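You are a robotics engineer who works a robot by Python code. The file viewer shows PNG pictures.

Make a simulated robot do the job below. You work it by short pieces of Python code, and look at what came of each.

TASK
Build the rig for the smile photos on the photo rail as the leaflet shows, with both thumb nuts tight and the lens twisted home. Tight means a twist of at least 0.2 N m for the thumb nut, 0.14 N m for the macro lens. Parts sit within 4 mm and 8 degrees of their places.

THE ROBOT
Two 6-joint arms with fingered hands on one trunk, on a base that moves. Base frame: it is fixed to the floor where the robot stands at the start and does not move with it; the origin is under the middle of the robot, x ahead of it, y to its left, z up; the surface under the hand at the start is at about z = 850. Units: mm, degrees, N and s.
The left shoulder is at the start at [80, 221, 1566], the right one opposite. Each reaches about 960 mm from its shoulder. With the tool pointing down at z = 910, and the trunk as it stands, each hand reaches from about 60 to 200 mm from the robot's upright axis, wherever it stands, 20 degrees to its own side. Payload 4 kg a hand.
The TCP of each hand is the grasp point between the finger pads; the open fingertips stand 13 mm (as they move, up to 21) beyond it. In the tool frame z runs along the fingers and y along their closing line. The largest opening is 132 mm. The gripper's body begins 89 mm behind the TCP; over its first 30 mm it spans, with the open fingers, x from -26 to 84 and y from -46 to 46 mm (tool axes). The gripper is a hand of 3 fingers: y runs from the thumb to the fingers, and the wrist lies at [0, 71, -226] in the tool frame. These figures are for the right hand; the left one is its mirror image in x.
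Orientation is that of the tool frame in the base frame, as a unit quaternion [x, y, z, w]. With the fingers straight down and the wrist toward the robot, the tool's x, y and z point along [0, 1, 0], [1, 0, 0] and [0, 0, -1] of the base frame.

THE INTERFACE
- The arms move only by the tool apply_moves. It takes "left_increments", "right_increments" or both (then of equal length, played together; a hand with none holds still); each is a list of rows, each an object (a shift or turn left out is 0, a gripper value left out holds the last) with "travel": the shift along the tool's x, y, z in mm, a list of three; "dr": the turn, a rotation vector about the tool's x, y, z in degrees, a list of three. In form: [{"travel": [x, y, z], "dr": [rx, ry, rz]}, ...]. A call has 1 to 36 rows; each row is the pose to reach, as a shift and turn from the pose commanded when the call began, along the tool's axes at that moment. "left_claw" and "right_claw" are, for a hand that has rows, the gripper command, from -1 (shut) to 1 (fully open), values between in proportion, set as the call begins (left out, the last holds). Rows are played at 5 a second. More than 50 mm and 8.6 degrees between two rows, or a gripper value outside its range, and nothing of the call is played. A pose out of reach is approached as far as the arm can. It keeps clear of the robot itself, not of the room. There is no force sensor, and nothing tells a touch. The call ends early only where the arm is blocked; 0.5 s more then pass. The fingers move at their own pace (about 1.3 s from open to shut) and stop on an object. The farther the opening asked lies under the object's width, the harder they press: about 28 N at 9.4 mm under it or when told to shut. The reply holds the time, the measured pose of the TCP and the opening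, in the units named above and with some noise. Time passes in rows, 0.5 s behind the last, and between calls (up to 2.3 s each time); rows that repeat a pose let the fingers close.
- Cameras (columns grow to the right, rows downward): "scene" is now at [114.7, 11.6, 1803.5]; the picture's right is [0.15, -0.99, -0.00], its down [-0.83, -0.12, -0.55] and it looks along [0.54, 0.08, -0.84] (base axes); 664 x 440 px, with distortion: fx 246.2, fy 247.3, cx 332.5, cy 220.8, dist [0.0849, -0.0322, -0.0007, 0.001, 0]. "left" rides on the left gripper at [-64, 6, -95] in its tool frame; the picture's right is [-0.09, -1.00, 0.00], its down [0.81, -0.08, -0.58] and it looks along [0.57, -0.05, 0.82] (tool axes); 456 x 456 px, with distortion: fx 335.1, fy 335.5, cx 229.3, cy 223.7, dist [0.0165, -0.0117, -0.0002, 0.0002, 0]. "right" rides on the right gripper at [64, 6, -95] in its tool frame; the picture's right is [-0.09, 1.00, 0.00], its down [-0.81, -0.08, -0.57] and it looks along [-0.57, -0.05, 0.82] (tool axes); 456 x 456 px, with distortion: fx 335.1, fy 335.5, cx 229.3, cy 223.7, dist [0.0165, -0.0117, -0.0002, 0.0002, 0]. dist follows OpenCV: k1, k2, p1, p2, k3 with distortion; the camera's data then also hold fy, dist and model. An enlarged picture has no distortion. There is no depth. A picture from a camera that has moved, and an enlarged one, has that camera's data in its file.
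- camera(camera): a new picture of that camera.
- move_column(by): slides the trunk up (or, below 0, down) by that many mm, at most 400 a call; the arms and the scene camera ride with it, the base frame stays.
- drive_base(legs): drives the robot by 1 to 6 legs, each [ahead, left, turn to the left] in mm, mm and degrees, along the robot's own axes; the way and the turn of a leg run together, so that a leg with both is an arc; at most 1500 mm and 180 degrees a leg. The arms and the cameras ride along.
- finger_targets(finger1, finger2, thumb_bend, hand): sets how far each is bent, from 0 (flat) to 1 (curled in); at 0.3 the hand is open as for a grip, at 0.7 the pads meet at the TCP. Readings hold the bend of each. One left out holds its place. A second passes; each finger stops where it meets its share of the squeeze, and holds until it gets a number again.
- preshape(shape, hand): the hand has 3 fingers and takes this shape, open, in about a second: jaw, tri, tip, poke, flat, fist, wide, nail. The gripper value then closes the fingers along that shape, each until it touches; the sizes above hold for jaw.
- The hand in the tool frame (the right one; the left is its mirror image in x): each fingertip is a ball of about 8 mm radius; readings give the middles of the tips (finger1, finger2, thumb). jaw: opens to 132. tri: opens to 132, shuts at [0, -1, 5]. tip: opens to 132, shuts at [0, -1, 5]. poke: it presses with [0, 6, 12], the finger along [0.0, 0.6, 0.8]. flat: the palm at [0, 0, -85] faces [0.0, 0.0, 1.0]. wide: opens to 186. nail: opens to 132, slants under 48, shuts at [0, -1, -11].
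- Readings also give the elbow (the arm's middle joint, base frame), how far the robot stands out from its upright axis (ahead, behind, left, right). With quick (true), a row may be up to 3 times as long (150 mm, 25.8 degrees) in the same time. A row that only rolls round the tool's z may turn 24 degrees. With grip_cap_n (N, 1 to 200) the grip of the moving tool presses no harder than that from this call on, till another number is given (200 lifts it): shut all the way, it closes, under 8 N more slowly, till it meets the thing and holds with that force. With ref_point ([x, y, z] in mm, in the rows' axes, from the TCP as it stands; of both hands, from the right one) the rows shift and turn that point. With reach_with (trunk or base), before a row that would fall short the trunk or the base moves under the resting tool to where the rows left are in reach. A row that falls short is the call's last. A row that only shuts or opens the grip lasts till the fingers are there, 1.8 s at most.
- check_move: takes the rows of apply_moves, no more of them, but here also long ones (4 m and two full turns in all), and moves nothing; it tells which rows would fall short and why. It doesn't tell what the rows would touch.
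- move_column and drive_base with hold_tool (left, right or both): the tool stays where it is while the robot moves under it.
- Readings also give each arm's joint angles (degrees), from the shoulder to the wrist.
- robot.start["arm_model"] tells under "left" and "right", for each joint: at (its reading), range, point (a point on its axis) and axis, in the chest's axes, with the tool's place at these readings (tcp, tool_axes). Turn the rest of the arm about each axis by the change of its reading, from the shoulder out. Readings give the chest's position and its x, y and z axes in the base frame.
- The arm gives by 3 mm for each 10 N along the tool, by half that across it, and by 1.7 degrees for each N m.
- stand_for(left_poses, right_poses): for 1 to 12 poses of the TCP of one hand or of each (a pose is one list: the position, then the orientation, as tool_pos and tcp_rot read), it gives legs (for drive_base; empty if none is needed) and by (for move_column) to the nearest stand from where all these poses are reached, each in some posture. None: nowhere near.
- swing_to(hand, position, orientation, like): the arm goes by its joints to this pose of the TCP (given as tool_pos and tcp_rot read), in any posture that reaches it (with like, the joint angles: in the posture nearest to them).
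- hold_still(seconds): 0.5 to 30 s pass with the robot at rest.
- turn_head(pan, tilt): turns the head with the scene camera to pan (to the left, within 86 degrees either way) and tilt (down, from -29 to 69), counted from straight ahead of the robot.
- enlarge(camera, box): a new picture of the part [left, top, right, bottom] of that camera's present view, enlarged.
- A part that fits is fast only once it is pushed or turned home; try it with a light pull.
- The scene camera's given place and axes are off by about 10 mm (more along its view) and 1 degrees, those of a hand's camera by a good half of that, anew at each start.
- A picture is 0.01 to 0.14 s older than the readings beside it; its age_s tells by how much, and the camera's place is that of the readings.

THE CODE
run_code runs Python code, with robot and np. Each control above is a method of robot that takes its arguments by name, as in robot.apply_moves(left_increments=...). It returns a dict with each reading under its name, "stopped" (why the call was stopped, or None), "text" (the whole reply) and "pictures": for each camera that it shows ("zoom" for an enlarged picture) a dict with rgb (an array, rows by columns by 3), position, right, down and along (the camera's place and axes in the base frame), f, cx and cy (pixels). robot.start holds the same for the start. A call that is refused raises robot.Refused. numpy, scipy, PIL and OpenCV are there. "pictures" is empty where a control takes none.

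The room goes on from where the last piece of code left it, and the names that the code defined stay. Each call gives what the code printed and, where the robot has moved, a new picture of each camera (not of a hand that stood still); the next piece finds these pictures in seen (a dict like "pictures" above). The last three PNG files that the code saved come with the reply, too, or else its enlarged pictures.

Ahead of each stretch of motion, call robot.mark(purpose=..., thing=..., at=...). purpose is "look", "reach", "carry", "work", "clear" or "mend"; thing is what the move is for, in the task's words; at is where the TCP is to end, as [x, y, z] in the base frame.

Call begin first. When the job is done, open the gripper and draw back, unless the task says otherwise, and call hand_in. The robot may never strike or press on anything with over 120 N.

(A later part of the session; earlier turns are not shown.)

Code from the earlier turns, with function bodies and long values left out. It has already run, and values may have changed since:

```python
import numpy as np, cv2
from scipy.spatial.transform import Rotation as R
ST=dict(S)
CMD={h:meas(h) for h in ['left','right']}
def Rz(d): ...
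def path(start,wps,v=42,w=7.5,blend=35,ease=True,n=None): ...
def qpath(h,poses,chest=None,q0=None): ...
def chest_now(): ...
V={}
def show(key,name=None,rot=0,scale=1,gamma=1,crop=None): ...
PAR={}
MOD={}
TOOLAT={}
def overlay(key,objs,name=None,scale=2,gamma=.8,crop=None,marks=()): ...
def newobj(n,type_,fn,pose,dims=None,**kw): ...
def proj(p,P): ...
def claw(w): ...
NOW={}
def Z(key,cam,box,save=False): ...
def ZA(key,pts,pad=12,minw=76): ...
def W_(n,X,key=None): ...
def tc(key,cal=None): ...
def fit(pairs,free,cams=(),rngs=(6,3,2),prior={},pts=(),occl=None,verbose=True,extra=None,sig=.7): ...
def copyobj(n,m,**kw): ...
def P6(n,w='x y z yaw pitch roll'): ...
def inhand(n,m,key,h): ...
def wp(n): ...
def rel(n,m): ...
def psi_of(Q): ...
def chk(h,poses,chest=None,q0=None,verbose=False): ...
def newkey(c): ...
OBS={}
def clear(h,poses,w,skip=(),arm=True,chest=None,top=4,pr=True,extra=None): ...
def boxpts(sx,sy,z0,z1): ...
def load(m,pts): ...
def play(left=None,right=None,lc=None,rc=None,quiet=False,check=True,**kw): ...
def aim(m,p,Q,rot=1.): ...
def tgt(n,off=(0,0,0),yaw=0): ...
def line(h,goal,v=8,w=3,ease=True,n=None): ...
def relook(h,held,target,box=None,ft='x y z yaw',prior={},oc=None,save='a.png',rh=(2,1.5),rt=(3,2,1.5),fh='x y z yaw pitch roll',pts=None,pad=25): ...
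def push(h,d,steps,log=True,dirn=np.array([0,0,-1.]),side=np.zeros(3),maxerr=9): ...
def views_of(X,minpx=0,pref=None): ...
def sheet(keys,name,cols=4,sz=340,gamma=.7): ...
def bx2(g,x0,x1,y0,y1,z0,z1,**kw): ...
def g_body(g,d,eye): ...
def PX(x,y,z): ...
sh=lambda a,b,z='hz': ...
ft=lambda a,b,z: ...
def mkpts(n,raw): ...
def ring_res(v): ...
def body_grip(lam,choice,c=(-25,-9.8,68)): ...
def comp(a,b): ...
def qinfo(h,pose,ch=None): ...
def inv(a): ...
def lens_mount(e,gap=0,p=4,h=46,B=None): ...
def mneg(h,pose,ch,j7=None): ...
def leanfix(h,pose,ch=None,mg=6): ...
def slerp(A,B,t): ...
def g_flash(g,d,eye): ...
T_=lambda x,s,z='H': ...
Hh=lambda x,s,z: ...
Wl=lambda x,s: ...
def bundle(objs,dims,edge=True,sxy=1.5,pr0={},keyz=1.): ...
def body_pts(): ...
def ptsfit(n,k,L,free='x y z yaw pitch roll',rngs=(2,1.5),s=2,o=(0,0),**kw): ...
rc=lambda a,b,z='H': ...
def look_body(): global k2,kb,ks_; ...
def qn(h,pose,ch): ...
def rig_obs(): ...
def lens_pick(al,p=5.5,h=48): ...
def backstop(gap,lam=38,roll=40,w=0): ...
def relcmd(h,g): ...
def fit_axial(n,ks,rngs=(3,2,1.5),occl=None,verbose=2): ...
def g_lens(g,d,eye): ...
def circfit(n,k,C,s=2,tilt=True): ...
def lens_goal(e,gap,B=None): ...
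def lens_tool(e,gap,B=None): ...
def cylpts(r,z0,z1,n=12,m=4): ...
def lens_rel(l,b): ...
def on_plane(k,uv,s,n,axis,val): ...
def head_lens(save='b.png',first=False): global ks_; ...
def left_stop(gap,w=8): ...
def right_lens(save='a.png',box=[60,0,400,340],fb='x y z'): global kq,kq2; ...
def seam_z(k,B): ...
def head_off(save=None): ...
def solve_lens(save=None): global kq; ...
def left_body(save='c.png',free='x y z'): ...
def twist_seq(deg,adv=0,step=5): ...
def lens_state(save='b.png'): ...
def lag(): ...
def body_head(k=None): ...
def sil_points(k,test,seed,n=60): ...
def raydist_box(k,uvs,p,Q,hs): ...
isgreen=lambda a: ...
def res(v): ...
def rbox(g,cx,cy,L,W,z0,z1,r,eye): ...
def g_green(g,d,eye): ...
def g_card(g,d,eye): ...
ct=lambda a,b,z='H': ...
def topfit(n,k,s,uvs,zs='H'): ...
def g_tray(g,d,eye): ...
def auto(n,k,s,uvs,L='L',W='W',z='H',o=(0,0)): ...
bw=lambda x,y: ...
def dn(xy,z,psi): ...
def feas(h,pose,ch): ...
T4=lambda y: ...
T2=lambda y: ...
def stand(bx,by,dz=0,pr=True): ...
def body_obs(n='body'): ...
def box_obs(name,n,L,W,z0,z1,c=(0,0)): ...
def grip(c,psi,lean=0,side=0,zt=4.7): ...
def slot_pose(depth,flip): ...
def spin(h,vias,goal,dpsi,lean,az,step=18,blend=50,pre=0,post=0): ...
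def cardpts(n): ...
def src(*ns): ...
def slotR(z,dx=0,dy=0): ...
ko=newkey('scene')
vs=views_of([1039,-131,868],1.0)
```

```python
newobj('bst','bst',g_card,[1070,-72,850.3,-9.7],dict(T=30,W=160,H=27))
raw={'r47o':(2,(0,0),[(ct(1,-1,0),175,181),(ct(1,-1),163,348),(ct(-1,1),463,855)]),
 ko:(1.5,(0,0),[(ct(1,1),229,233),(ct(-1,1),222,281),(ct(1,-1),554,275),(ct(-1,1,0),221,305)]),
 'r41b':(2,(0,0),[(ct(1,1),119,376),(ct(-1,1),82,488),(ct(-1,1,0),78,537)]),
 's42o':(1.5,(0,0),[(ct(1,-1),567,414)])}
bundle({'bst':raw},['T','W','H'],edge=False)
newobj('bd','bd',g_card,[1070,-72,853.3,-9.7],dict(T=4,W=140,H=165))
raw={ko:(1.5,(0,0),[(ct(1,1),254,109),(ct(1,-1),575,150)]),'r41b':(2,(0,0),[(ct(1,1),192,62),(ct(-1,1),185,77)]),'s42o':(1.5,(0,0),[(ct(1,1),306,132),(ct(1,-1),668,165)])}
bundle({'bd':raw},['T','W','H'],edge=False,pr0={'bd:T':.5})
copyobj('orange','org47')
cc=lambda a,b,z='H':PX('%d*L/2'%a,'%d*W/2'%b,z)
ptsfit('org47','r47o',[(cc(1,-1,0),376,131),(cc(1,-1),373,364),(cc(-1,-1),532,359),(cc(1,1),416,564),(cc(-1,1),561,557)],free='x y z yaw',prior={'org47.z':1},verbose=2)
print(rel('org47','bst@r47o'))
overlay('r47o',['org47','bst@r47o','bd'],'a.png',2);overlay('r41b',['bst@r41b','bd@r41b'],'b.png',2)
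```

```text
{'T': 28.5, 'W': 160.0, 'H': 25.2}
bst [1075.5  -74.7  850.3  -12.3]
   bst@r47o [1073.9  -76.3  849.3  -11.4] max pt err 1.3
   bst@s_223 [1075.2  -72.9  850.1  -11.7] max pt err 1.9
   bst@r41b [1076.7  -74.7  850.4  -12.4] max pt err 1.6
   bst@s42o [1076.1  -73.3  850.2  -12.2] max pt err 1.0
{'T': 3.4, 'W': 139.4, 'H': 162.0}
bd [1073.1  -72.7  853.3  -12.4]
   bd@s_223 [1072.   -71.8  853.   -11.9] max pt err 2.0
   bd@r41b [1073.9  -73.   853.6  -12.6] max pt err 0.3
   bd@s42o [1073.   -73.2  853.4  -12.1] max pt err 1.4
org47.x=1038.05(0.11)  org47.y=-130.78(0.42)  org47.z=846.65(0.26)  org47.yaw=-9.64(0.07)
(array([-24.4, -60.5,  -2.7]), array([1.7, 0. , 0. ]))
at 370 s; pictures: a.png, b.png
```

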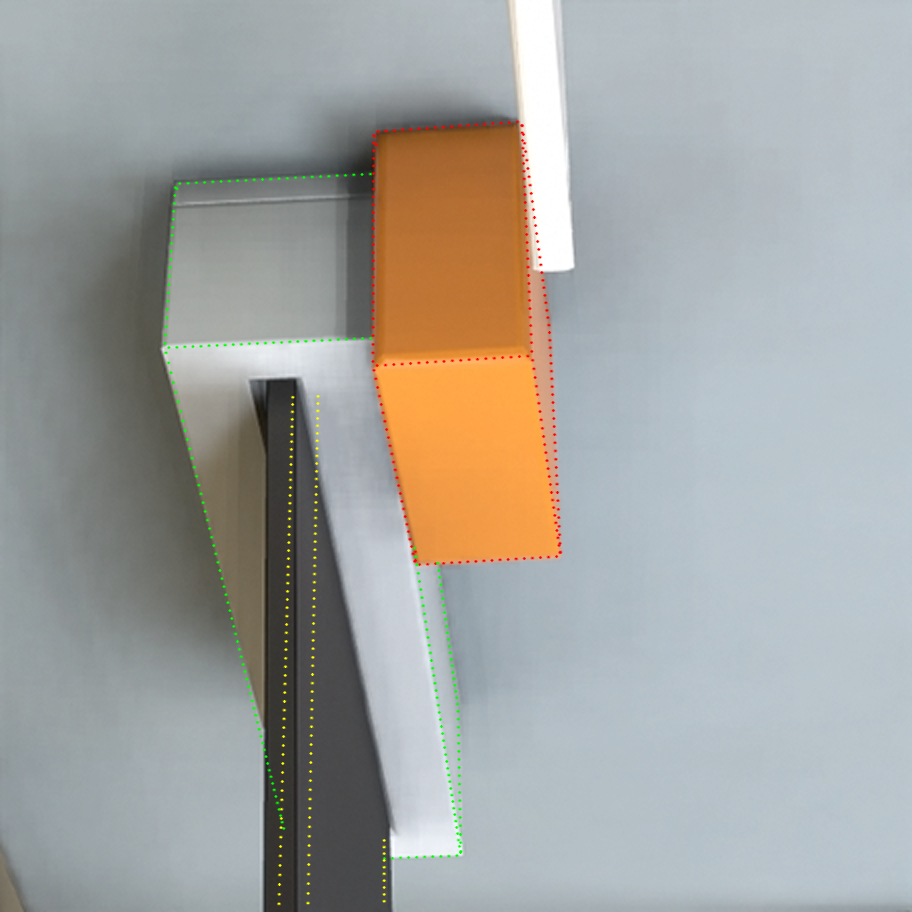

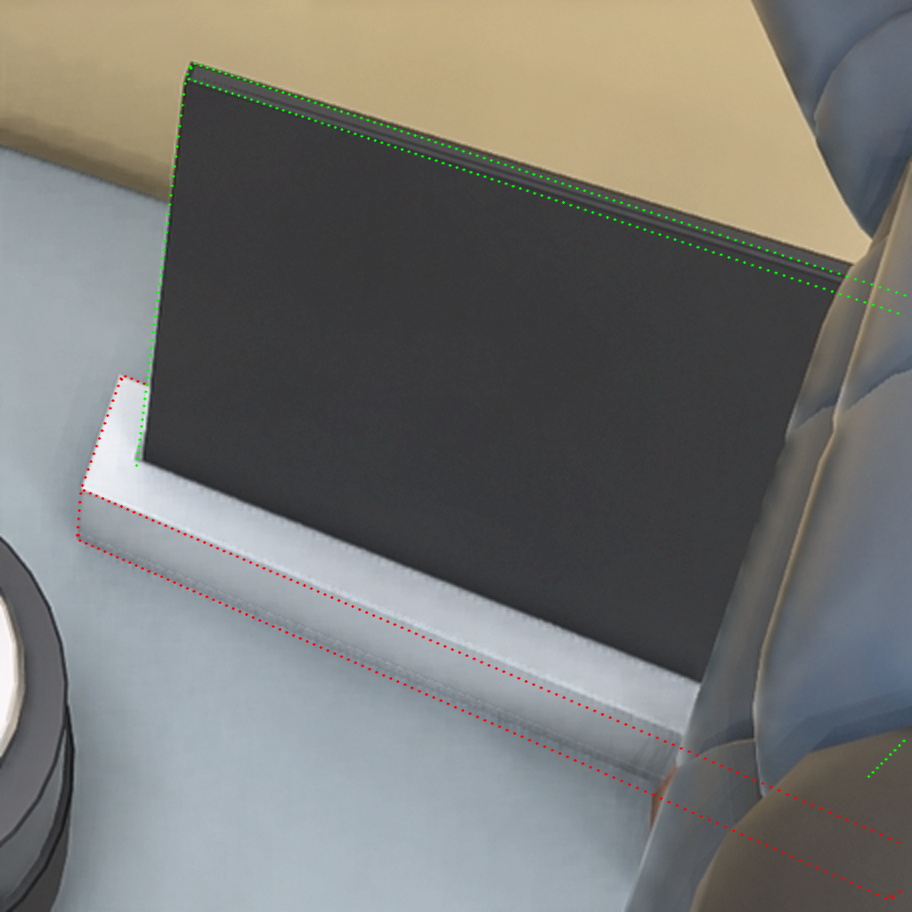

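```python
PAR['bst.yaw']=-10.6;PAR['bst.x']=1075.3;PAR['bst.y']=-75;PAR['bd.yaw']=-10.6;PAR['bd.x']=1075.3;PAR['bd.y']=-75
box_obs('bstand','bst',28.5,160,0,25.5);box_obs('backdrop','bd',5,141,0,165)
OBS.pop('yel',None);box_obs('yelW','yelW',3.5,36,0,43)
ch=chest_now();h='right'
def qi(h,g):
    q=mneg(h,g,ch);return ('none' if q is None else np.round(q).tolist(), round(feas(h,g,ch),1))
for ln in (25,35,45):
    g1=comp(wp('orange'),grip([-1,0,23],-90,ln));print('stage1',ln,qi(h,g1));clear(h,[g1],66,skip=('orange',));clear(h,[g1],51,skip=('orange',))
L2U=(np.array([0,25.75,17.7]),np.array([[0,-1,0],[0,0,-1],[1,0,0.]]))
for yw in (-40,-10,20):
  S1=(np.array([955,-30,850.3]),Rz(yw))
  for ln in (45,55):
    gl=grip([0,-12.5,21.5],0,ln);g2=comp(S1,gl);print('stage2',yw,ln,qi(h,g2),'set',qi(h,comp(S1,grip([-1,0,23],-90,35))));clear(h,[g2],40,skip=('orange',))
for ln in (45,55):
    gl=grip([0,-12.5,21.5],0,ln);gU=comp(inv(L2U),gl)
    for d in (-10,14,18):
        g3=comp(comp(wp('bodyR'),(np.array([-18.2,-51.4,88-d]),np.eye(3))),gU);print('insert',ln,d,qi(h,g3));clear(h,[g3],20,top=3);clear(h,[g3],28,top=3)
```

```text
stage1 25 ([-9.0, 13.0, 0.0, 59.0, 49.0, -53.0, 64.0], np.float64(43.0))
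clear right [('backdrop', (-10.4, 'cam0', 0)), ('bstand', (3.6, 't0', 0)), ('table', (9.4, 'f0', 0)), ('cstand', (23.4, 'f1', 0))]
clear right [('backdrop', (-10.4, 'cam0', 0)), ('bstand', (3.5, 't0', 0)), ('table', (9.4, 'f0', 0)), ('cstand', (29.5, 'f1', 0))]
stage1 35 ([-9.0, 8.0, 0.0, 61.0, 56.0, -44.0, 52.0], np.float64(36.8))
clear right [('bstand', (3.7, 't0', 0)), ('table', (7.6, 'f0', 0)), ('backdrop', (13.2, 'cam0', 0)), ('cstand', (22.4, 'f1', 0))]
clear right [('bstand', (3.6, 't0', 0)), ('table', (7.6, 'f0', 0)), ('backdrop', (13.2, 'cam0', 0)), ('cstand', (28.5, 'f2', 0))]
stage1 45 ([-10.0, 5.0, 0.0, 60.0, 68.0, -36.0, 34.0], np.float64(33.1))
clear right [('bstand', (3.8, 't0', 0)), ('table', (6.1, 'f0', 0)), ('backdrop', (15.6, 't0', 0)), ('cstand', (21.6, 'f2', 0))]
clear right [('bstand', (3.7, 't0', 0)), ('table', (6.1, 'f0', 0)), ('backdrop', (15.4, 't0', 0)), ('cstand', (27.3, 'f2', 0))]
stage2 -40 45 ([-5.0, 11.0, 0.0, 51.0, 54.0, -87.0, 2.0], 27.6) set ([-39.0, 1.0, 0.0, 70.0, -28.0, -23.0, 167.0], 5.0)
clear right [('table', (4.6, 'f0', 0)), ('purR', (15.3, 'f3', 0)), ('g_bar', (69.8, 't1', 0)), ('g_bsF', (73.1, 't1', 0))]
stage2 -40 55 ([-2.0, 13.0, 0.0, 42.0, 61.0, -87.0, -13.0], 28.5) set ([-39.0, 1.0, 0.0, 70.0, -28.0, -23.0, 167.0], 5.0)
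clear right [('table', (3.3, 'f0', 0)), ('purR', (4.9, 'f3', 0)), ('g_bar', (69.0, 't1', 0)), ('g_bsF', (73.2, 't1', 0))]
stage2 -10 45 ('none', -50) set ([-27.0, -4.0, 0.0, 75.0, 46.0, -32.0, 73.0], np.float64(23.2))
clear right [('table', (4.6, 'f0', 0)), ('purR', (31.3, 't2', 0)), ('backdrop', (36.3, 'wrist0', 0)), ('wh1', (54.2, 'wrist0', 0))]
stage2 -10 55 ('none', -50) set ([-27.0, -4.0, 0.0, 75.0, 46.0, -32.0, 73.0], np.float64(23.2))
clear right [('table', (3.3, 'f0', 0)), ('purR', (15.5, 'box0', 0)), ('wh1', (23.3, 'wrist0', 0)), ('wh2', (36.9, 'wrist0', 0))]
stage2 20 45 ('none', -50) set ([-15.0, 1.0, 0.0, 70.0, 56.0, -64.0, 38.0], np.float64(27.5))
clear right [('backdrop', (-26.8, 'wrist0', 0)), ('table', (4.6, 'f0', 0)), ('wallB', (10.1, 'wrist0', 0)), ('purR', (15.4, 't1', 0))]
stage2 20 55 ('none', -50) set ([-15.0, 1.0, 0.0, 70.0, 56.0, -64.0, 38.0], np.float64(27.5))
clear right [('backdrop', (-7.7, 'motor0', 0)), ('wallB', (-3.3, 'wrist0', 0)), ('table', (3.3, 'f0', 0)), ('purR', (7.9, 't1', 0))]
insert 45 -10 ([-81.0, -18.0, 0.0, 115.0, -43.0, -57.0, -68.0], 25.5)
clear right [('bodyshoe', (20.7, 't0', 0)), ('bodyhump3', (24.5, 't0', 0)), ('bodyhump2', (27.3, 't0', 0))]
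clear right [('bodyshoe', (18.2, 't0', 0)), ('bodyhump3', (23.0, 't0', 0)), ('bodyhump2', (26.3, 't0', 0))]
insert 45 14 ([-81.0, -18.0, 0.0, 111.0, -45.0, -54.0, -64.0], 25.5)
clear right [('bodyshoe', (3.3, 't0', 0)), ('bodyhump3', (5.3, 't0', 0)), ('bodyhump2', (6.6, 't0', 0))]
clear right [('bodyshoe', (0.6, 't0', 0)), ('bodyhump3', (2.6, 't0', 0)), ('bodyhump2', (3.9, 't0', 0))]
insert 45 18 ([-82.0, -18.0, 0.0, 110.0, -45.0, -54.0, -64.0], 25.5)
clear right [('bodyshoe', (0.8, 't0', 0)), ('bodyhump3', (2.4, 't0', 0)), ('bodyhump2', (3.6, 't0', 0))]
clear right [('bodyshoe', (-1.9, 't0', 0)), ('bodyhump3', (-0.1, 't0', 0)), ('bodyhump2', (1.0, 't0', 0))]
insert 55 -10 ([-82.0, -13.0, 0.0, 115.0, -39.0, -69.0, -79.0], 24.9)
clear right [('bodyshoe', (20.8, 't0', 0)), ('bodyhump3', (24.6, 't0', 0)), ('bodyhump2', (27.4, 't0', 0))]
clear right [('bodyshoe', (18.3, 't0', 0)), ('bodyhump3', (23.1, 't0', 0)), ('bodyhump2', (26.3, 't0', 0))]
insert 55 14 ([-82.0, -13.0, 0.0, 111.0, -40.0, -66.0, -76.0], 24.9)
clear right [('bodyshoe', (4.4, 't0', 0)), ('bodyhump3', (5.8, 't0', 0)), ('bodyhump2', (6.7, 't0', 0))]
clear right [('bodyshoe', (1.5, 't0', 0)), ('bodyhump3', (3.0, 't0', 0)), ('bodyhump2', (4.0, 't0', 0))]
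insert 55 18 ([-82.0, -13.0, 0.0, 110.0, -41.0, -65.0, -76.0], 24.9)
clear right [('bodyshoe', (1.6, 't0', 0)), ('bodyhump3', (3.0, 't0', 0)), ('bodyhump2', (4.0, 't0', 0))]
clear right [('bodyshoe', (-1.0, 't0', 0)), ('bodyhump3', (0.2, 't0', 0)), ('bodyhump2', (1.1, 't0', 0))]
at 370 s; pictures: none, as the robot has not moved
```

```python
G1=grip([-1,0,23],-90,38);G2=grip([0,-14,23],0,45)
res=[]
for x in (900,930,960):
  for y in (-40,0,40,80):
    for yw in (-45,-35,-25,-15):
        S1=(np.array([x,y,850.3]),Rz(yw));a=comp(S1,G1);b=comp(S1,G2)
        fa,fb=feas(h,a,ch),feas(h,b,ch)
        if min(fa,fb)>10:
            qa=mneg(h,a,ch);qb=mneg(h,b,ch)
            c=min(clear(h,[a],70,skip=('orange','table'),pr=False),clear(h,[b],45,skip=('orange','table'),pr=False))
            res.append((round(min(fa,fb,c,abs(qa[5])),1),x,y,yw,round(fa),round(fb),c,np.round(qa[3:]).tolist(),np.round(qb[3:]).tolist()))
for r in sorted(res,reverse=True)[:14]: print(r)
```

```text
(18.3, 930, 0, -15, 23, 18, 33.4, [76.0, 30.0, -20.0, 94.0], [31.0, 42.0, -97.0, -16.0])
(np.float64(17.5), 930, 40, -15, 22, 19, 29.8, [73.0, 16.0, -17.0, 111.0], [31.0, 46.0, -94.0, -13.0])
(np.float64(17.4), 900, 0, -25, 25, 18, 26.0, [78.0, -15.0, -17.0, 147.0], [54.0, 49.0, -97.0, -4.0])
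(17.1, 960, -40, -25, 23, 19, 17.1, [73.0, 17.0, -18.0, 110.0], [31.0, 45.0, -94.0, -13.0])
(np.float64(16.9), 930, 0, -25, 22, 20, 31.8, [74.0, -7.0, -17.0, 138.0], [45.0, 48.0, -95.0, -6.0])
(np.float64(16.6), 960, 40, -25, 20, 21, 26.8, [66.0, -15.0, -17.0, 148.0], [33.0, 51.0, -88.0, -7.0])
(16.6, 930, 40, -25, 17, 24, 24.3, [70.0, -22.0, -18.0, 155.0], [45.0, 51.0, -91.0, -3.0])
(np.float64(16.5), 960, 0, -25, 21, 21, 32.9, [70.0, 0.0, -16.0, 129.0], [33.0, 48.0, -91.0, -10.0])
(16.1, 960, -40, -35, 17, 24, 16.1, [71.0, -21.0, -18.0, 155.0], [45.0, 51.0, -91.0, -3.0])
(14.4, 900, 0, -15, 25, 14, 28.1, [80.0, 24.0, -19.0, 101.0], [44.0, 43.0, -101.0, -13.0])
(13.8, 930, 80, -15, 19, 16, 13.8, [69.0, 1.0, -16.0, 128.0], [28.0, 48.0, -90.0, -11.0])
(12.8, 960, 40, -45, 13, 35, 12.9, [57.0, -55.0, -30.0, -159.0], [55.0, 60.0, -76.0, 10.0])
(9.8, 930, 40, -45, 14, 29, 9.8, [62.0, -55.0, -33.0, -158.0], [62.0, 60.0, -77.0, 12.0])
(9.5, 900, 0, -45, 10, 26, 9.5, [72.0, -52.0, -33.0, -162.0], [68.0, 58.0, -82.0, 10.0])
at 370 s; pictures: none, as the robot has not moved
```

```python
G1=grip([-1,0,23],-90,36)
g1=comp(wp('orange'),G1);pre=(g1[0]-g1[1][:,2]*48,g1[1])
p0=CMD[h][0]
seq=spin(h,[p0+[5,-3,32],[900,60,1045],[960,-70,960]],pre,-267,31,-2,step=19)
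print(len(seq));chk(h,seq);clear(h,seq[:3],20,top=3);clear(h,seq[3:],68,top=5)
prev=CMD[h]
for i,(p,Q) in enumerate(seq):
    d=prev[1].T@Q;rv=np.degrees(R.from_matrix(d).as_rotvec())
    print(i,p,'psi %.0f'%psi_of(Q),'tilt %.1f'%np.degrees(np.arccos(-Q[2,2])),'step %.0f'%np.linalg.norm(p-prev[0]),rv);prev=(p,Q)
print(np.array(qpath(h,seq)).round())
```

```text
22
right rows 22 min margin 0 at 10 max step 14 elbow 198 minJ4 77 end q [ -9.9   0.3   0.   77.1  49.6 -48.   60.9]
clear right [('bodyshoe', (16.1, 'f0', 0)), ('bodyhump3', (20.6, 'f0', 0)), ('yelW', (21.3, 'f0', 0))]
clear right [('yelW', (22.2, 'f0', 0)), ('orange', (27.9, 't0', 18)), ('bodyshoe', (31.6, 'f1', 0)), ('bodyhump3', (34.2, 'f1', 0)), ('wh1', (35.4, 'f1', 18))]
0 [ 781.6  205.6 1057. ] psi 163 tilt 6.3 step 10 [ 5.8 -1.6  4.1]
1 [ 787.9  199.4 1071.6] psi 158 tilt 9.7 step 17 [ 5.8 -1.6  4.1]
2 [ 802.5  181.7 1072.8] psi 153 tilt 14.6 step 23 [ 5.8 -1.6  4.1]
3 [ 816.9  163.8 1069.4] psi 148 tilt 20.0 step 23 [ 5.8 -1.6  4.1]
4 [ 831.1  146.  1065.2] psi 142 tilt 25.5 step 23 [ 5.8 -1.6  4.1]
5 [ 845.4  128.3 1061.1] psi 136 tilt 31.0 step 23 [ 5.8 -1.6  4.1]
6 [ 859.6  110.5 1056.9] psi 125 tilt 31.0 step 23 [-0.  -0.  10.8]
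7 [ 873.8   92.7 1052.6] psi 109 tilt 31.0 step 23 [-0.   0.  17.4]
8 [ 887.    74.6 1046.9] psi 94 tilt 31.0 step 23 [-0.   0.  17.4]
9 [ 899.    56.3 1039.3] psi 79 tilt 31.0 step 23 [ 0.   0.  17.4]
10 [ 909.5   38.  1029.8] psi 63 tilt 31.0 step 23 [-0.  -0.  17.4]
11 [ 918.6   19.8 1018.7] psi 47 tilt 31.0 step 23 [ 0.   0.  17.4]
12 [ 926.9    1.7 1006.9] psi 29 tilt 31.0 step 23 [-0.  -0.  17.4]
13 [935.2 -16.4 995.1] psi 9 tilt 31.0 step 23 [ 0.  -0.  17.4]
14 [943.6 -34.4 983.3] psi -11 tilt 31.0 step 23 [-0.   0.  17.4]
15 [952.6 -52.1 971.4] psi -31 tilt 31.0 step 23 [ 0.  -0.  17.4]
16 [962.6 -69.3 959.5] psi -49 tilt 31.0 step 23 [-0.  -0.  17.4]
17 [973.9 -85.5 947.5] psi -66 tilt 31.0 step 23 [-0.   0.  17.4]
18 [ 986.6 -100.8  935.6] psi -81 tilt 31.0 step 23 [ 0.   0.  17.4]
19 [ 997.  -112.8  926. ] psi -91 tilt 31.0 step 19 [-0.  -0.  10.8]
20 [1004.1 -121.1  919.5] psi -95 tilt 33.5 step 13 [-2.1  2.5  3.9]
21 [1008.  -125.6  915.9] psi -100 tilt 36.0 step 7 [-2.1  2.5  3.9]
[[ -71.    8.    0.   99.  -38.  -91. -105.]
 [ -73.    7.    0.  101.  -44.  -93. -101.]
 [ -73.    5.    0.  102.  -50.  -93.  -96.]
 [ -73.    4.    0.  101.  -56.  -92.  -91.]
 [ -73.    2.    0.   99.  -62.  -92.  -84.]
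 [ -72.    2.    0.   97.  -67.  -93.  -78.]
 [ -69.    2.    0.   97.  -65.  -97.  -71.]
 [ -65.    4.    0.   95.  -60. -103.  -59.]
 [ -60.    5.    0.   95.  -53. -109.  -47.]
 [ -55.    6.    0.   94.  -44. -113.  -34.]
 [ -50.    7.    0.   94.  -34. -115.  -21.]
 [ -45.    6.    0.   93.  -23. -115.   -7.]
 [ -40.    6.    0.   93.  -12. -113.    6.]
 [ -34.    5.    0.   93.   -2. -108.   18.]
 [ -29.    4.    0.   92.    8. -103.   28.]
 [ -23.    3.    0.   91.   17.  -95.   37.]
 [ -18.    2.    0.   89.   26.  -87.   45.]
 [ -14.    1.    0.   86.   34.  -78.   52.]
 [ -11.    1.    0.   83.   42.  -68.   58.]
 [  -9.    1.    0.   80.   47.  -61.   61.]
 [  -9.    1.    0.   78.   49.  -55.   61.]
 [ -10.    0.    0.   77.   50.  -48.   61.]]
at 370 s; pictures: none, as the robot has not moved
```

```python
seq=spin(h,[p0+[5,-3,32],[900,60,1045],[960,-70,960]],pre,-267,38,10,step=20)
ok=chk(h,seq);c=clear(h,seq[3:],68,top=3)
assert ok and c>12
robot.mark(purpose='reach',thing='orange battery',at=[float(x) for x in g1[0]])
n=len(seq);a=n//2
play(right=seq[:a],quick=True,quiet=True)
play(right=seq[a:],quick=True,rc=claw(68))
k1=newkey('right');Z(k1,'right',[0,0,456,456]);overlay(k1,['orange','bst'],'a.png',2)
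```

```text
right rows 23 min margin 9 at 11 max step 12 elbow 202 minJ4 77 end q [ -9.9   0.3   0.   77.1  49.6 -48.   60.9]
clear right [('yelW', (22.3, 'f0', 0)), ('orange', (27.9, 't0', 19)), ('bodyshoe', (31.5, 'f1', 0))]
right pos [1008.9 -126.1  916.7] err [ 0.9 -0.5  0.8] rot err [0.16, -0.29, 0.23] w 67.5 t 375.4
at 375 s; pictures: scene, right, a.png
```

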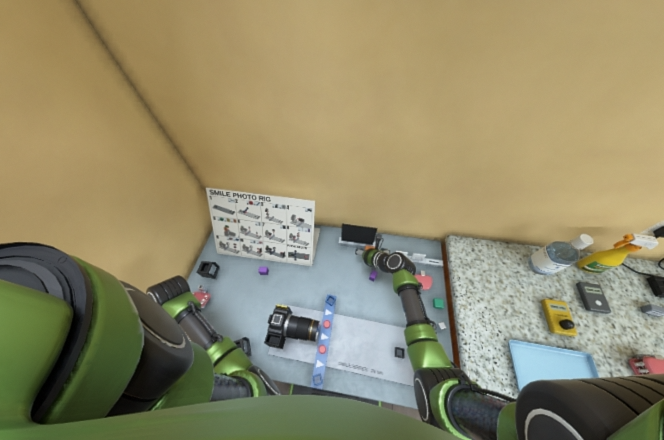

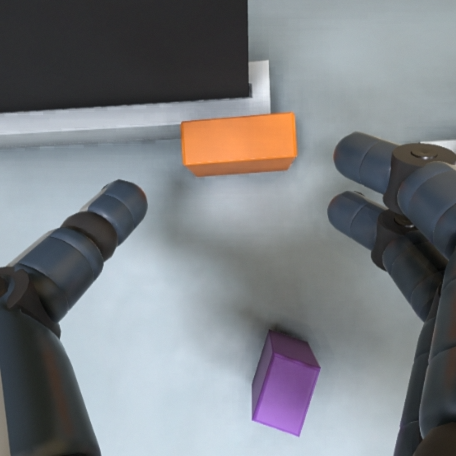

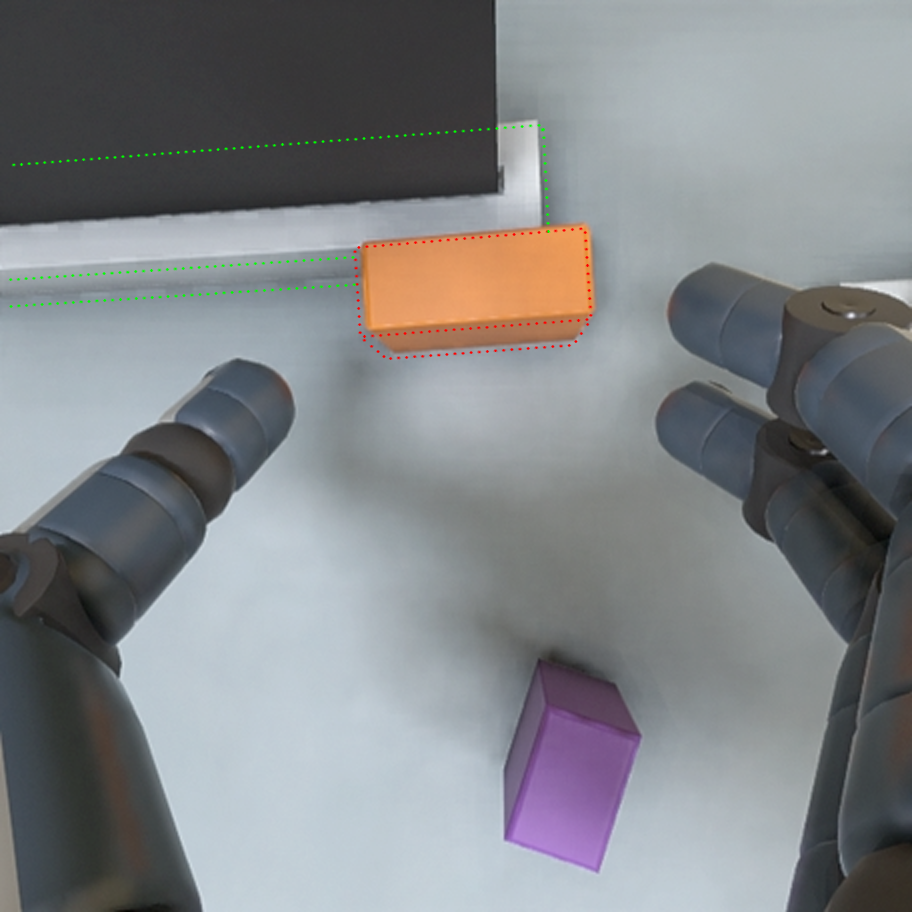

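```python
Z('r48o','right',[160,50,320,210]);Z('r48p','right',[220,310,350,440]);V['r48']=V[k1];TOOLAT['r48']=TOOLAT[k1]
fit([('orange','r48o'),('orange',k1)],P6('orange','x y z yaw'),rngs=(8,4,2),prior={'orange.z':1.5},occl=['orange'],verbose=1)
overlay('r48o',['orange','bst'],'a.png',2);overlay('r48p',['purR'],'b.png',2)
```

```text
orange.x=1041.46(0.04)  orange.y=-131.72(0.03)  orange.z=845.33(0.13)  orange.yaw=-9.62(0.06)
orange/r48o n162 m0.39 | orange/r_224 n61 m0.71
at 375 s; pictures: a.png, b.png
```

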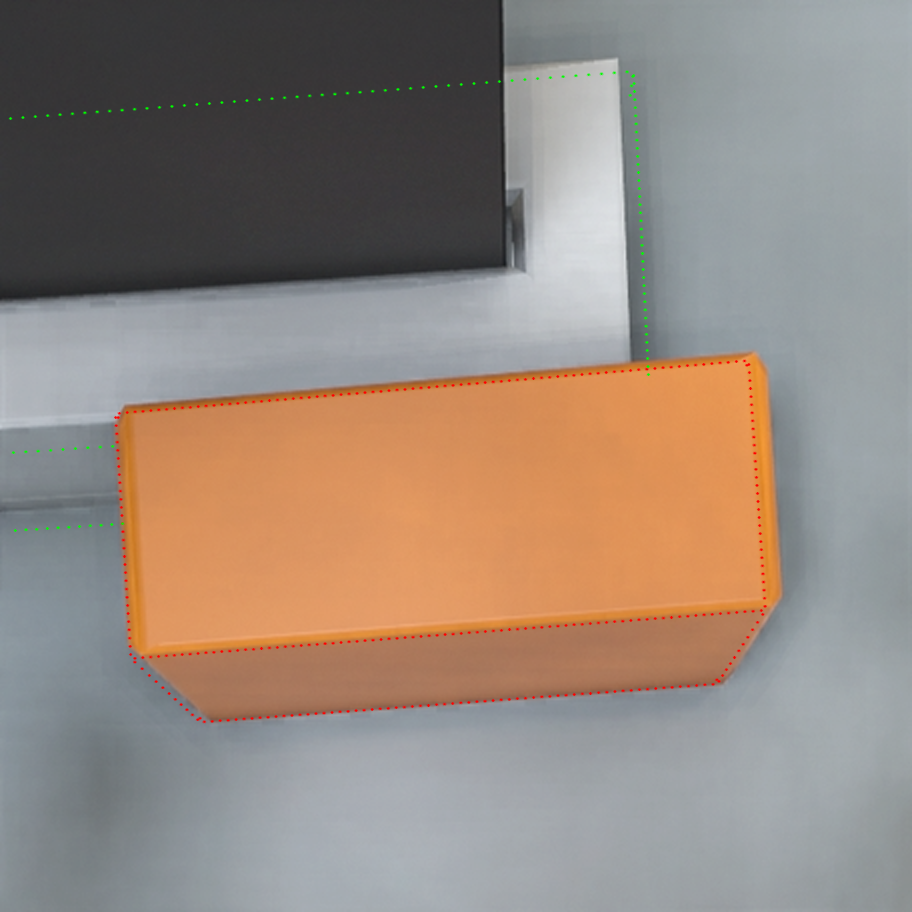

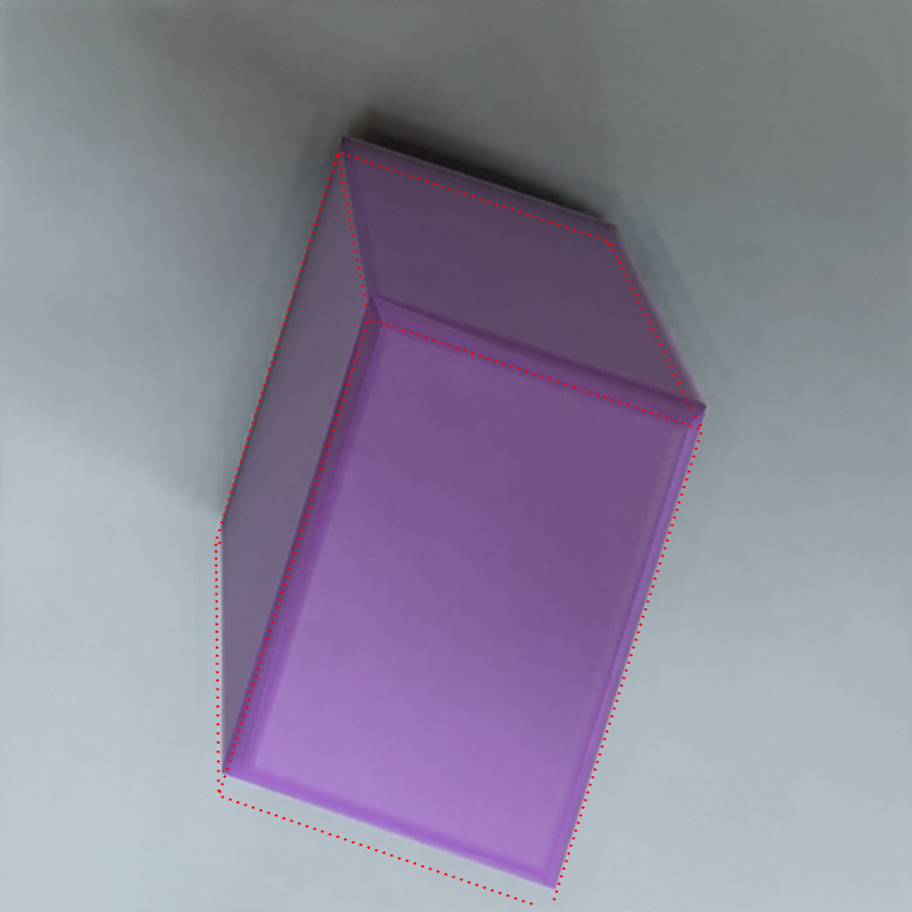

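```python
PAR['orange.z']=850.3
L=[(cc(1,1,'H-1.1'),116,406),(cc(1,-1,'H-1.1'),767,351),(cc(-1,-1,'H-1.1'),783,606),(cc(-1,1,'H-1.1'),131,659),(cc(-1,1,1),203,723),(cc(-1,-1,1),723,685)]
ptsfit('orange','r48o',L,free='x y z yaw',rngs=None,prior={'orange.z':1.5},verbose=2)
d_=lambda q:PAR['orangeL:'+q]
print(proj(tc('r48o'),W_('orange',[l[0](d_) for l in L]))*2+.5-np.array([l[1:] for l in L]))
print(on_plane('r48o',(618,59),2,'orange',2,25.5),on_plane('r48o',(0,428),2,'orange',2,25.5),on_plane('r48o',(118,422),2,'orange',2,25.5))
```

```text
orange.x=1040.60(0.16)  orange.y=-132.35(0.10)  orange.z=850.06(0.54)  orange.yaw=-9.59(0.21)
[[-0.4  1.6]
 [-2.7  2. ]
 [-1.3  2.8]
 [ 0.6 -0.5]
 [-4.3 -2.8]
 [ 8.8 -4.5]]
[ 38.6 -16.7  25.5] [12.1 37.4 25.5] [11.7 27.3 25.5]
at 375 s; pictures: none, as the robot has not moved
```

```python
g1=comp(wp('orange'),G1)
seq=line(h,(g1[0]-np.array([.4,-.2,.4]),g1[1]),v=16)
play(right=seq,quiet=True)
print(NOW[h][0]-g1[0])
play(right=[CMD[h]],rc=claw(51.5-14))
print(ST['right_fingertips'])
k1=newkey('right');Z(k1,'right',[130,90,370,330]);overlay(k1,['orange'],'a.png',2)
```

```text
[-0.   0.6 -0.3]
right pos [1036.6 -131.1  876.3] err [ 0.1  0.4 -0.1] rot err [0.05, -0.21, 0.05] w 47.5 t 378.2
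[[11.8, 30.3, 4.2], [-11.8, 32.1, 5.6], [0.3, -30.6, 2.8]]
at 378 s; pictures: scene, right, a.png
```

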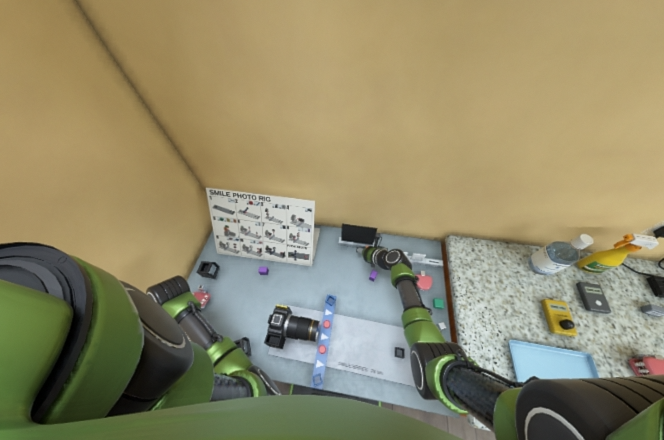

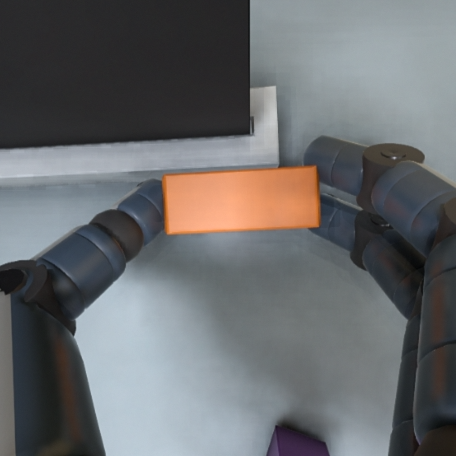

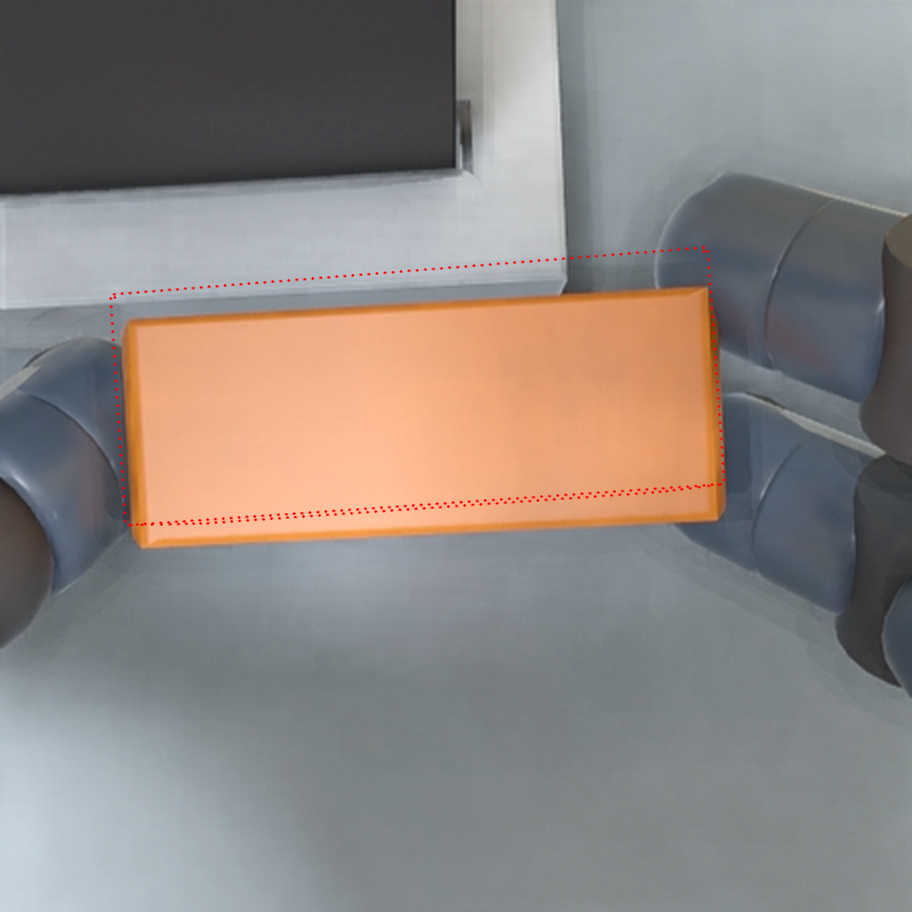

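```python
inhand('orange','orgH',k1,'right')
L=[(cc(1,1,'H-1.1'),122,321),(cc(1,-1,'H-1.1'),713,286),(cc(-1,-1,'H-1.1'),728,521),(cc(-1,1,'H-1.1'),134,549)]
ptsfit('orgH',k1,L,free='x y z yaw',rngs=None,prior={'orgH.x':2,'orgH.z':2},verbose=2);print(rel('orgH','orange'))
S1=(np.array([925,-12,850.3]),Rz(-18))
gset=relcmd(h,comp(S1,comp(inv(wp('orange')),NOW[h])))
p0,Q0=CMD[h];print(gset[0],p0)
seq=path(CMD[h],[(p0+[-10,2,14],Q0),(gset[0]+[6,-6,16],gset[1]),(gset[0]+[0,0,0.3],gset[1])],v=34,blend=14)
chk(h,seq);OBS.pop('orange',None);clear(h,seq,48,skip=('table',),extra=load('orgH',boxpts(20.2,51.5,0,35.4)))
print(np.array([p for p,Q in seq]))
```

```text
orgH.x=-14.39(0.29)  orgH.y=0.67(0.16)  orgH.z=22.21(0.44)  orgH.yaw=1.29(0.32)
(array([-2.7, -0.1, -0.2]), array([-1. ,  0. ,  0.7]))
[921.1 -10.6 876.7] [1036.5 -131.5  876.5]
right rows 7 min margin 59 at 5 max step 13 elbow 250 minJ4 66 end q [-36.3  -6.9   0.   77.9  25.  -21.4 101.3]
clear right [('purR', (6.1, 'f1', 2)), ('bstand', (11.2, 'load', 0)), ('backdrop', (22.8, 'load', 0)), ('cstand', (32.9, 'f1', 0))]
[[1027.6 -128.8  887.6]
 [1005.1 -105.2  890.9]
 [ 983.2  -80.3  891.4]
 [ 961.3  -55.4  891.9]
 [ 939.4  -30.6  892.4]
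 [ 924.9  -14.4  886.7]
 [ 921.1  -10.6  877. ]]
at 378 s; pictures: none, as the robot has not moved
```

```python
seq=path(CMD[h],[(p0+[-10,4,20],Q0),(np.array([990,-55,905.]),slerp(Q0,gset[1],.5)),(gset[0]+[4,-3,20],gset[1]),(gset[0]+[0,0,0.3],gset[1])],v=32,blend=16)
chk(h,seq);c=clear(h,seq,48,skip=('table',),extra=load('orgH',boxpts(20.2,51.5,0,35.4)));assert c>8
robot.mark(purpose='carry',thing='orange battery (to a free spot for a new grip)',at=[float(x) for x in gset[0]])
play(right=seq)
k1=newkey('right');Z(k1,'right',[130,90,370,330]);overlay(k1,['orgH'],'a.png',2);print(wp('orgH'))
```

```text
right rows 8 min margin 59 at 6 max step 11 elbow 249 minJ4 66 end q [-36.3  -6.9   0.   77.9  25.  -21.4 101.3]
clear right [('bstand', (8.9, 'load', 0)), ('backdrop', (20.5, 'load', 0)), ('purR', (27.9, 'f2', 2)), ('cstand', (34.1, 'f1', 0))]
right pos [923.1 -10.1 879.2] err [2.  0.5 2.2] rot err [0.06, -0.26, -0.02] w 47.2 t 380.2
(array([924.4, -11.1, 852.8]), array([[ 0.9,  0.3, -0. ],
       [-0.3,  0.9, -0. ],
       [ 0. ,  0. ,  1. ]]))
at 380 s; pictures: scene, right, a.png
```

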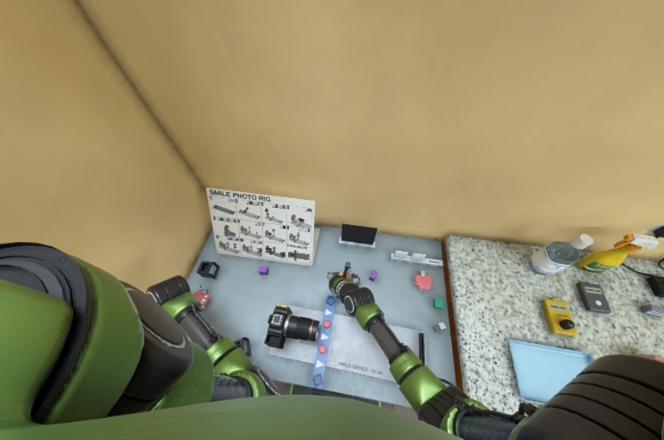

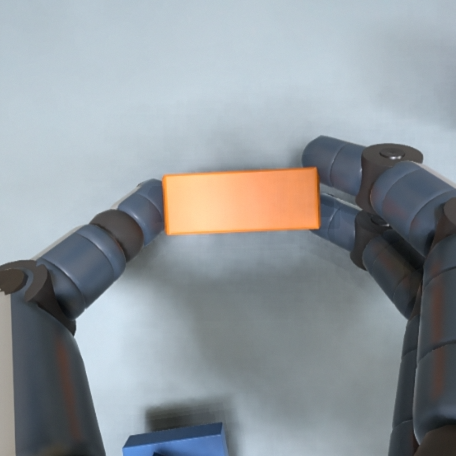

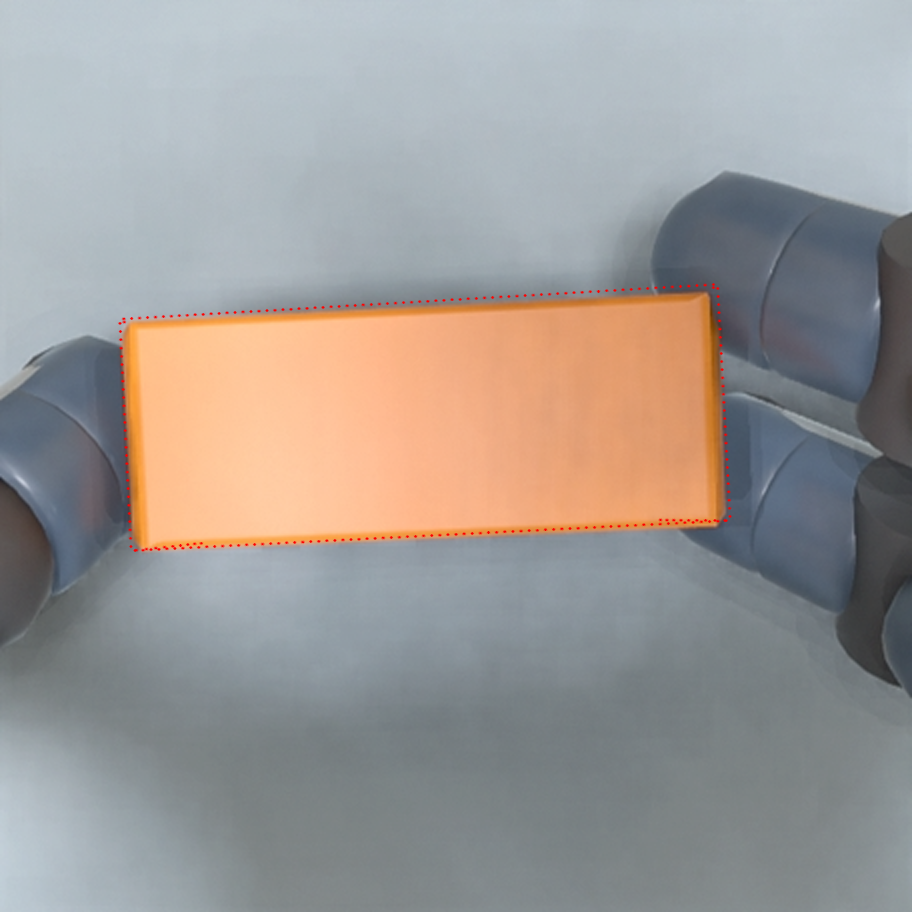

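```python
p,Q=wp('orgH');PAR['orange.x'],PAR['orange.y'],PAR['orange.z']=p[0],p[1],850.3;PAR['orange.yaw']=np.degrees(np.arctan2(Q[1,0],Q[0,0]));box_obs('orange','orange',20.2,51.5,0,35.4)
g2=comp(wp('orange'),G2);pre=(g2[0]-g2[1][:,2]*36+[0,0,8],g2[1])
p0,Q0=CMD[h]
up=(p0+[-6,0,40],Q0)
s1=[(p0+[0,0,-1.2],Q0),(p0+[0,0,-1.2],Q0)]
s2=path(s1[-1],[(p0+[-3,0,22],Q0),(p0+[-4,-6,42],slerp(Q0,pre[1],.12)),(pre[0]+[0,6,9],slerp(Q0,pre[1],.8)),pre],v=26,w=8,blend=12)
seq=s1+s2;chk(h,seq);clear(h,seq[2:],66,skip=('table',));print(len(seq));print(np.array(qpath(h,seq)).round())
```

```text
right rows 16 min margin 8 at 15 max step 18 elbow 245 minJ4 56 end q [  -3.    13.2    0.    55.8   43.7 -107.    -7.3]
clear right [('orange', (5.5, 't0', 0)), ('purR', (29.2, 'f1', 7)), ('g_bsF', (55.2, 'box0', 0)), ('g_bar', (62.5, 't0', 7))]
16
[[ -36.   -7.    0.   78.   25.  -21.  101.]
 [ -36.   -7.    0.   78.   25.  -21.  101.]
 [ -36.   -8.    0.   81.   23.  -23.  104.]
 [ -34.  -10.    0.   86.   31.  -28.   93.]
 [ -30.  -11.    0.   88.   43.  -35.   75.]
 [ -25.  -11.    0.   88.   51.  -44.   61.]
 [ -20.  -11.    0.   87.   55.  -53.   51.]
 [ -16.   -9.    0.   86.   58.  -62.   42.]
 [ -12.   -7.    0.   84.   58.  -71.   35.]
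 [  -9.   -5.    0.   81.   58.  -79.   28.]
 [  -6.   -2.    0.   78.   56.  -87.   21.]
 [  -4.    1.    0.   74.   54.  -94.   15.]
 [  -3.    5.    0.   69.   52.  -99.    8.]
 [  -3.    8.    0.   63.   48. -104.    1.]
 [  -3.   12.    0.   58.   45. -106.   -5.]
 [  -3.   13.    0.   56.   44. -107.   -7.]]
at 380 s; pictures: none, as the robot has not moved
```

```python
robot.mark(purpose='reach',thing='orange battery (new grip on its flat sides)',at=[float(x) for x in g2[0]])
play(right=seq[:7],rc=claw(67),quiet=True)
play(right=seq[7:],rc=claw(40))
k1=newkey('right');ZA(k1,W_('orange',boxpts(20.2,51.5,0,35.4)),pad=25);overlay(k1,['orange'],'a.png',2)
```

```text
right pos [911.1 -52.1 910.5] err [ 0.7 -0.5  0.4] rot err [0.18, -0.24, -0.23] w 39.7 t 384.3
at 384 s; pictures: scene, right, a.png
```

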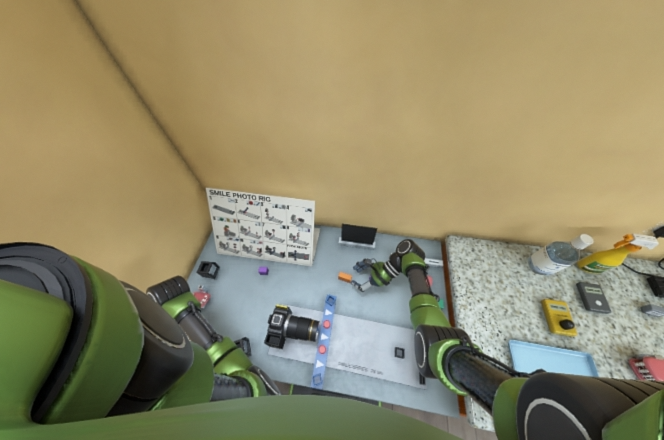

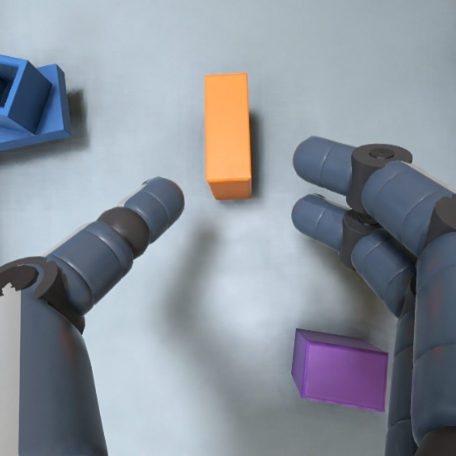

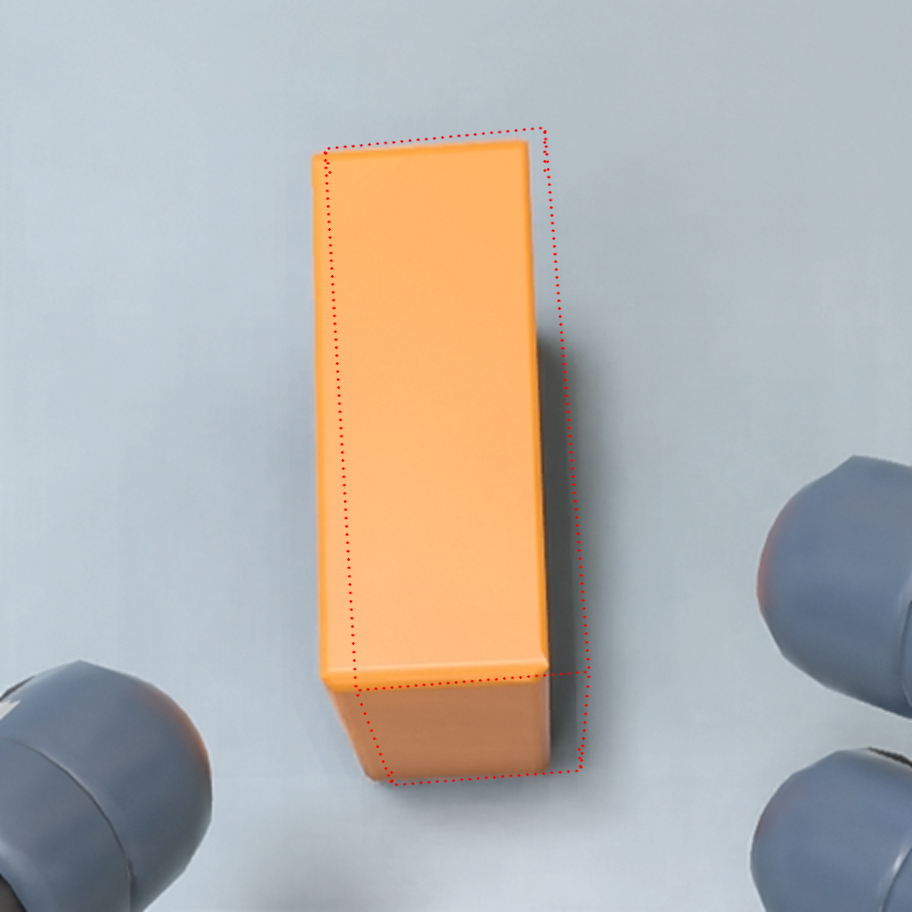

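```python
L=[(cc(1,1,'H-0.8'),528,140),(cc(-1,1,'H-0.8'),312,153),(cc(-1,-1,'H-0.8'),321,687),(cc(1,-1,'H-0.8'),549,674),(cc(-1,-1,.8),366,781),(cc(1,-1,.8),551,769)]
ptsfit('orange',k1,L,free='x y z yaw',rngs=None,prior={'orange.z':1.5},verbose=2)
print(proj(tc(k1),W_('orange',[l[0](d_) for l in L]))*2+.5-np.array([l[1:] for l in L]))
V['r49o']=V[k1];TOOLAT['r49o']=TOOLAT[k1];L49=L
Z('r49p','right',[280,300,410,430]);Z('r49s','right',[0,20,150,170]);Z('r49','right',[0,0,456,456])
overlay('r49',['orange','purR'],'a.png',2)
```

```text
orange.x=922.44(0.13)  orange.y=-9.64(0.26)  orange.z=848.95(0.58)  orange.yaw=-20.93(0.25)
[[ 0.  -1.2]
 [-0.8  0.1]
 [ 1.2  0.6]
 [ 2.7  2.5]
 [-3.2 -3. ]
 [-0.6  0.5]]
at 384 s; pictures: a.png
```

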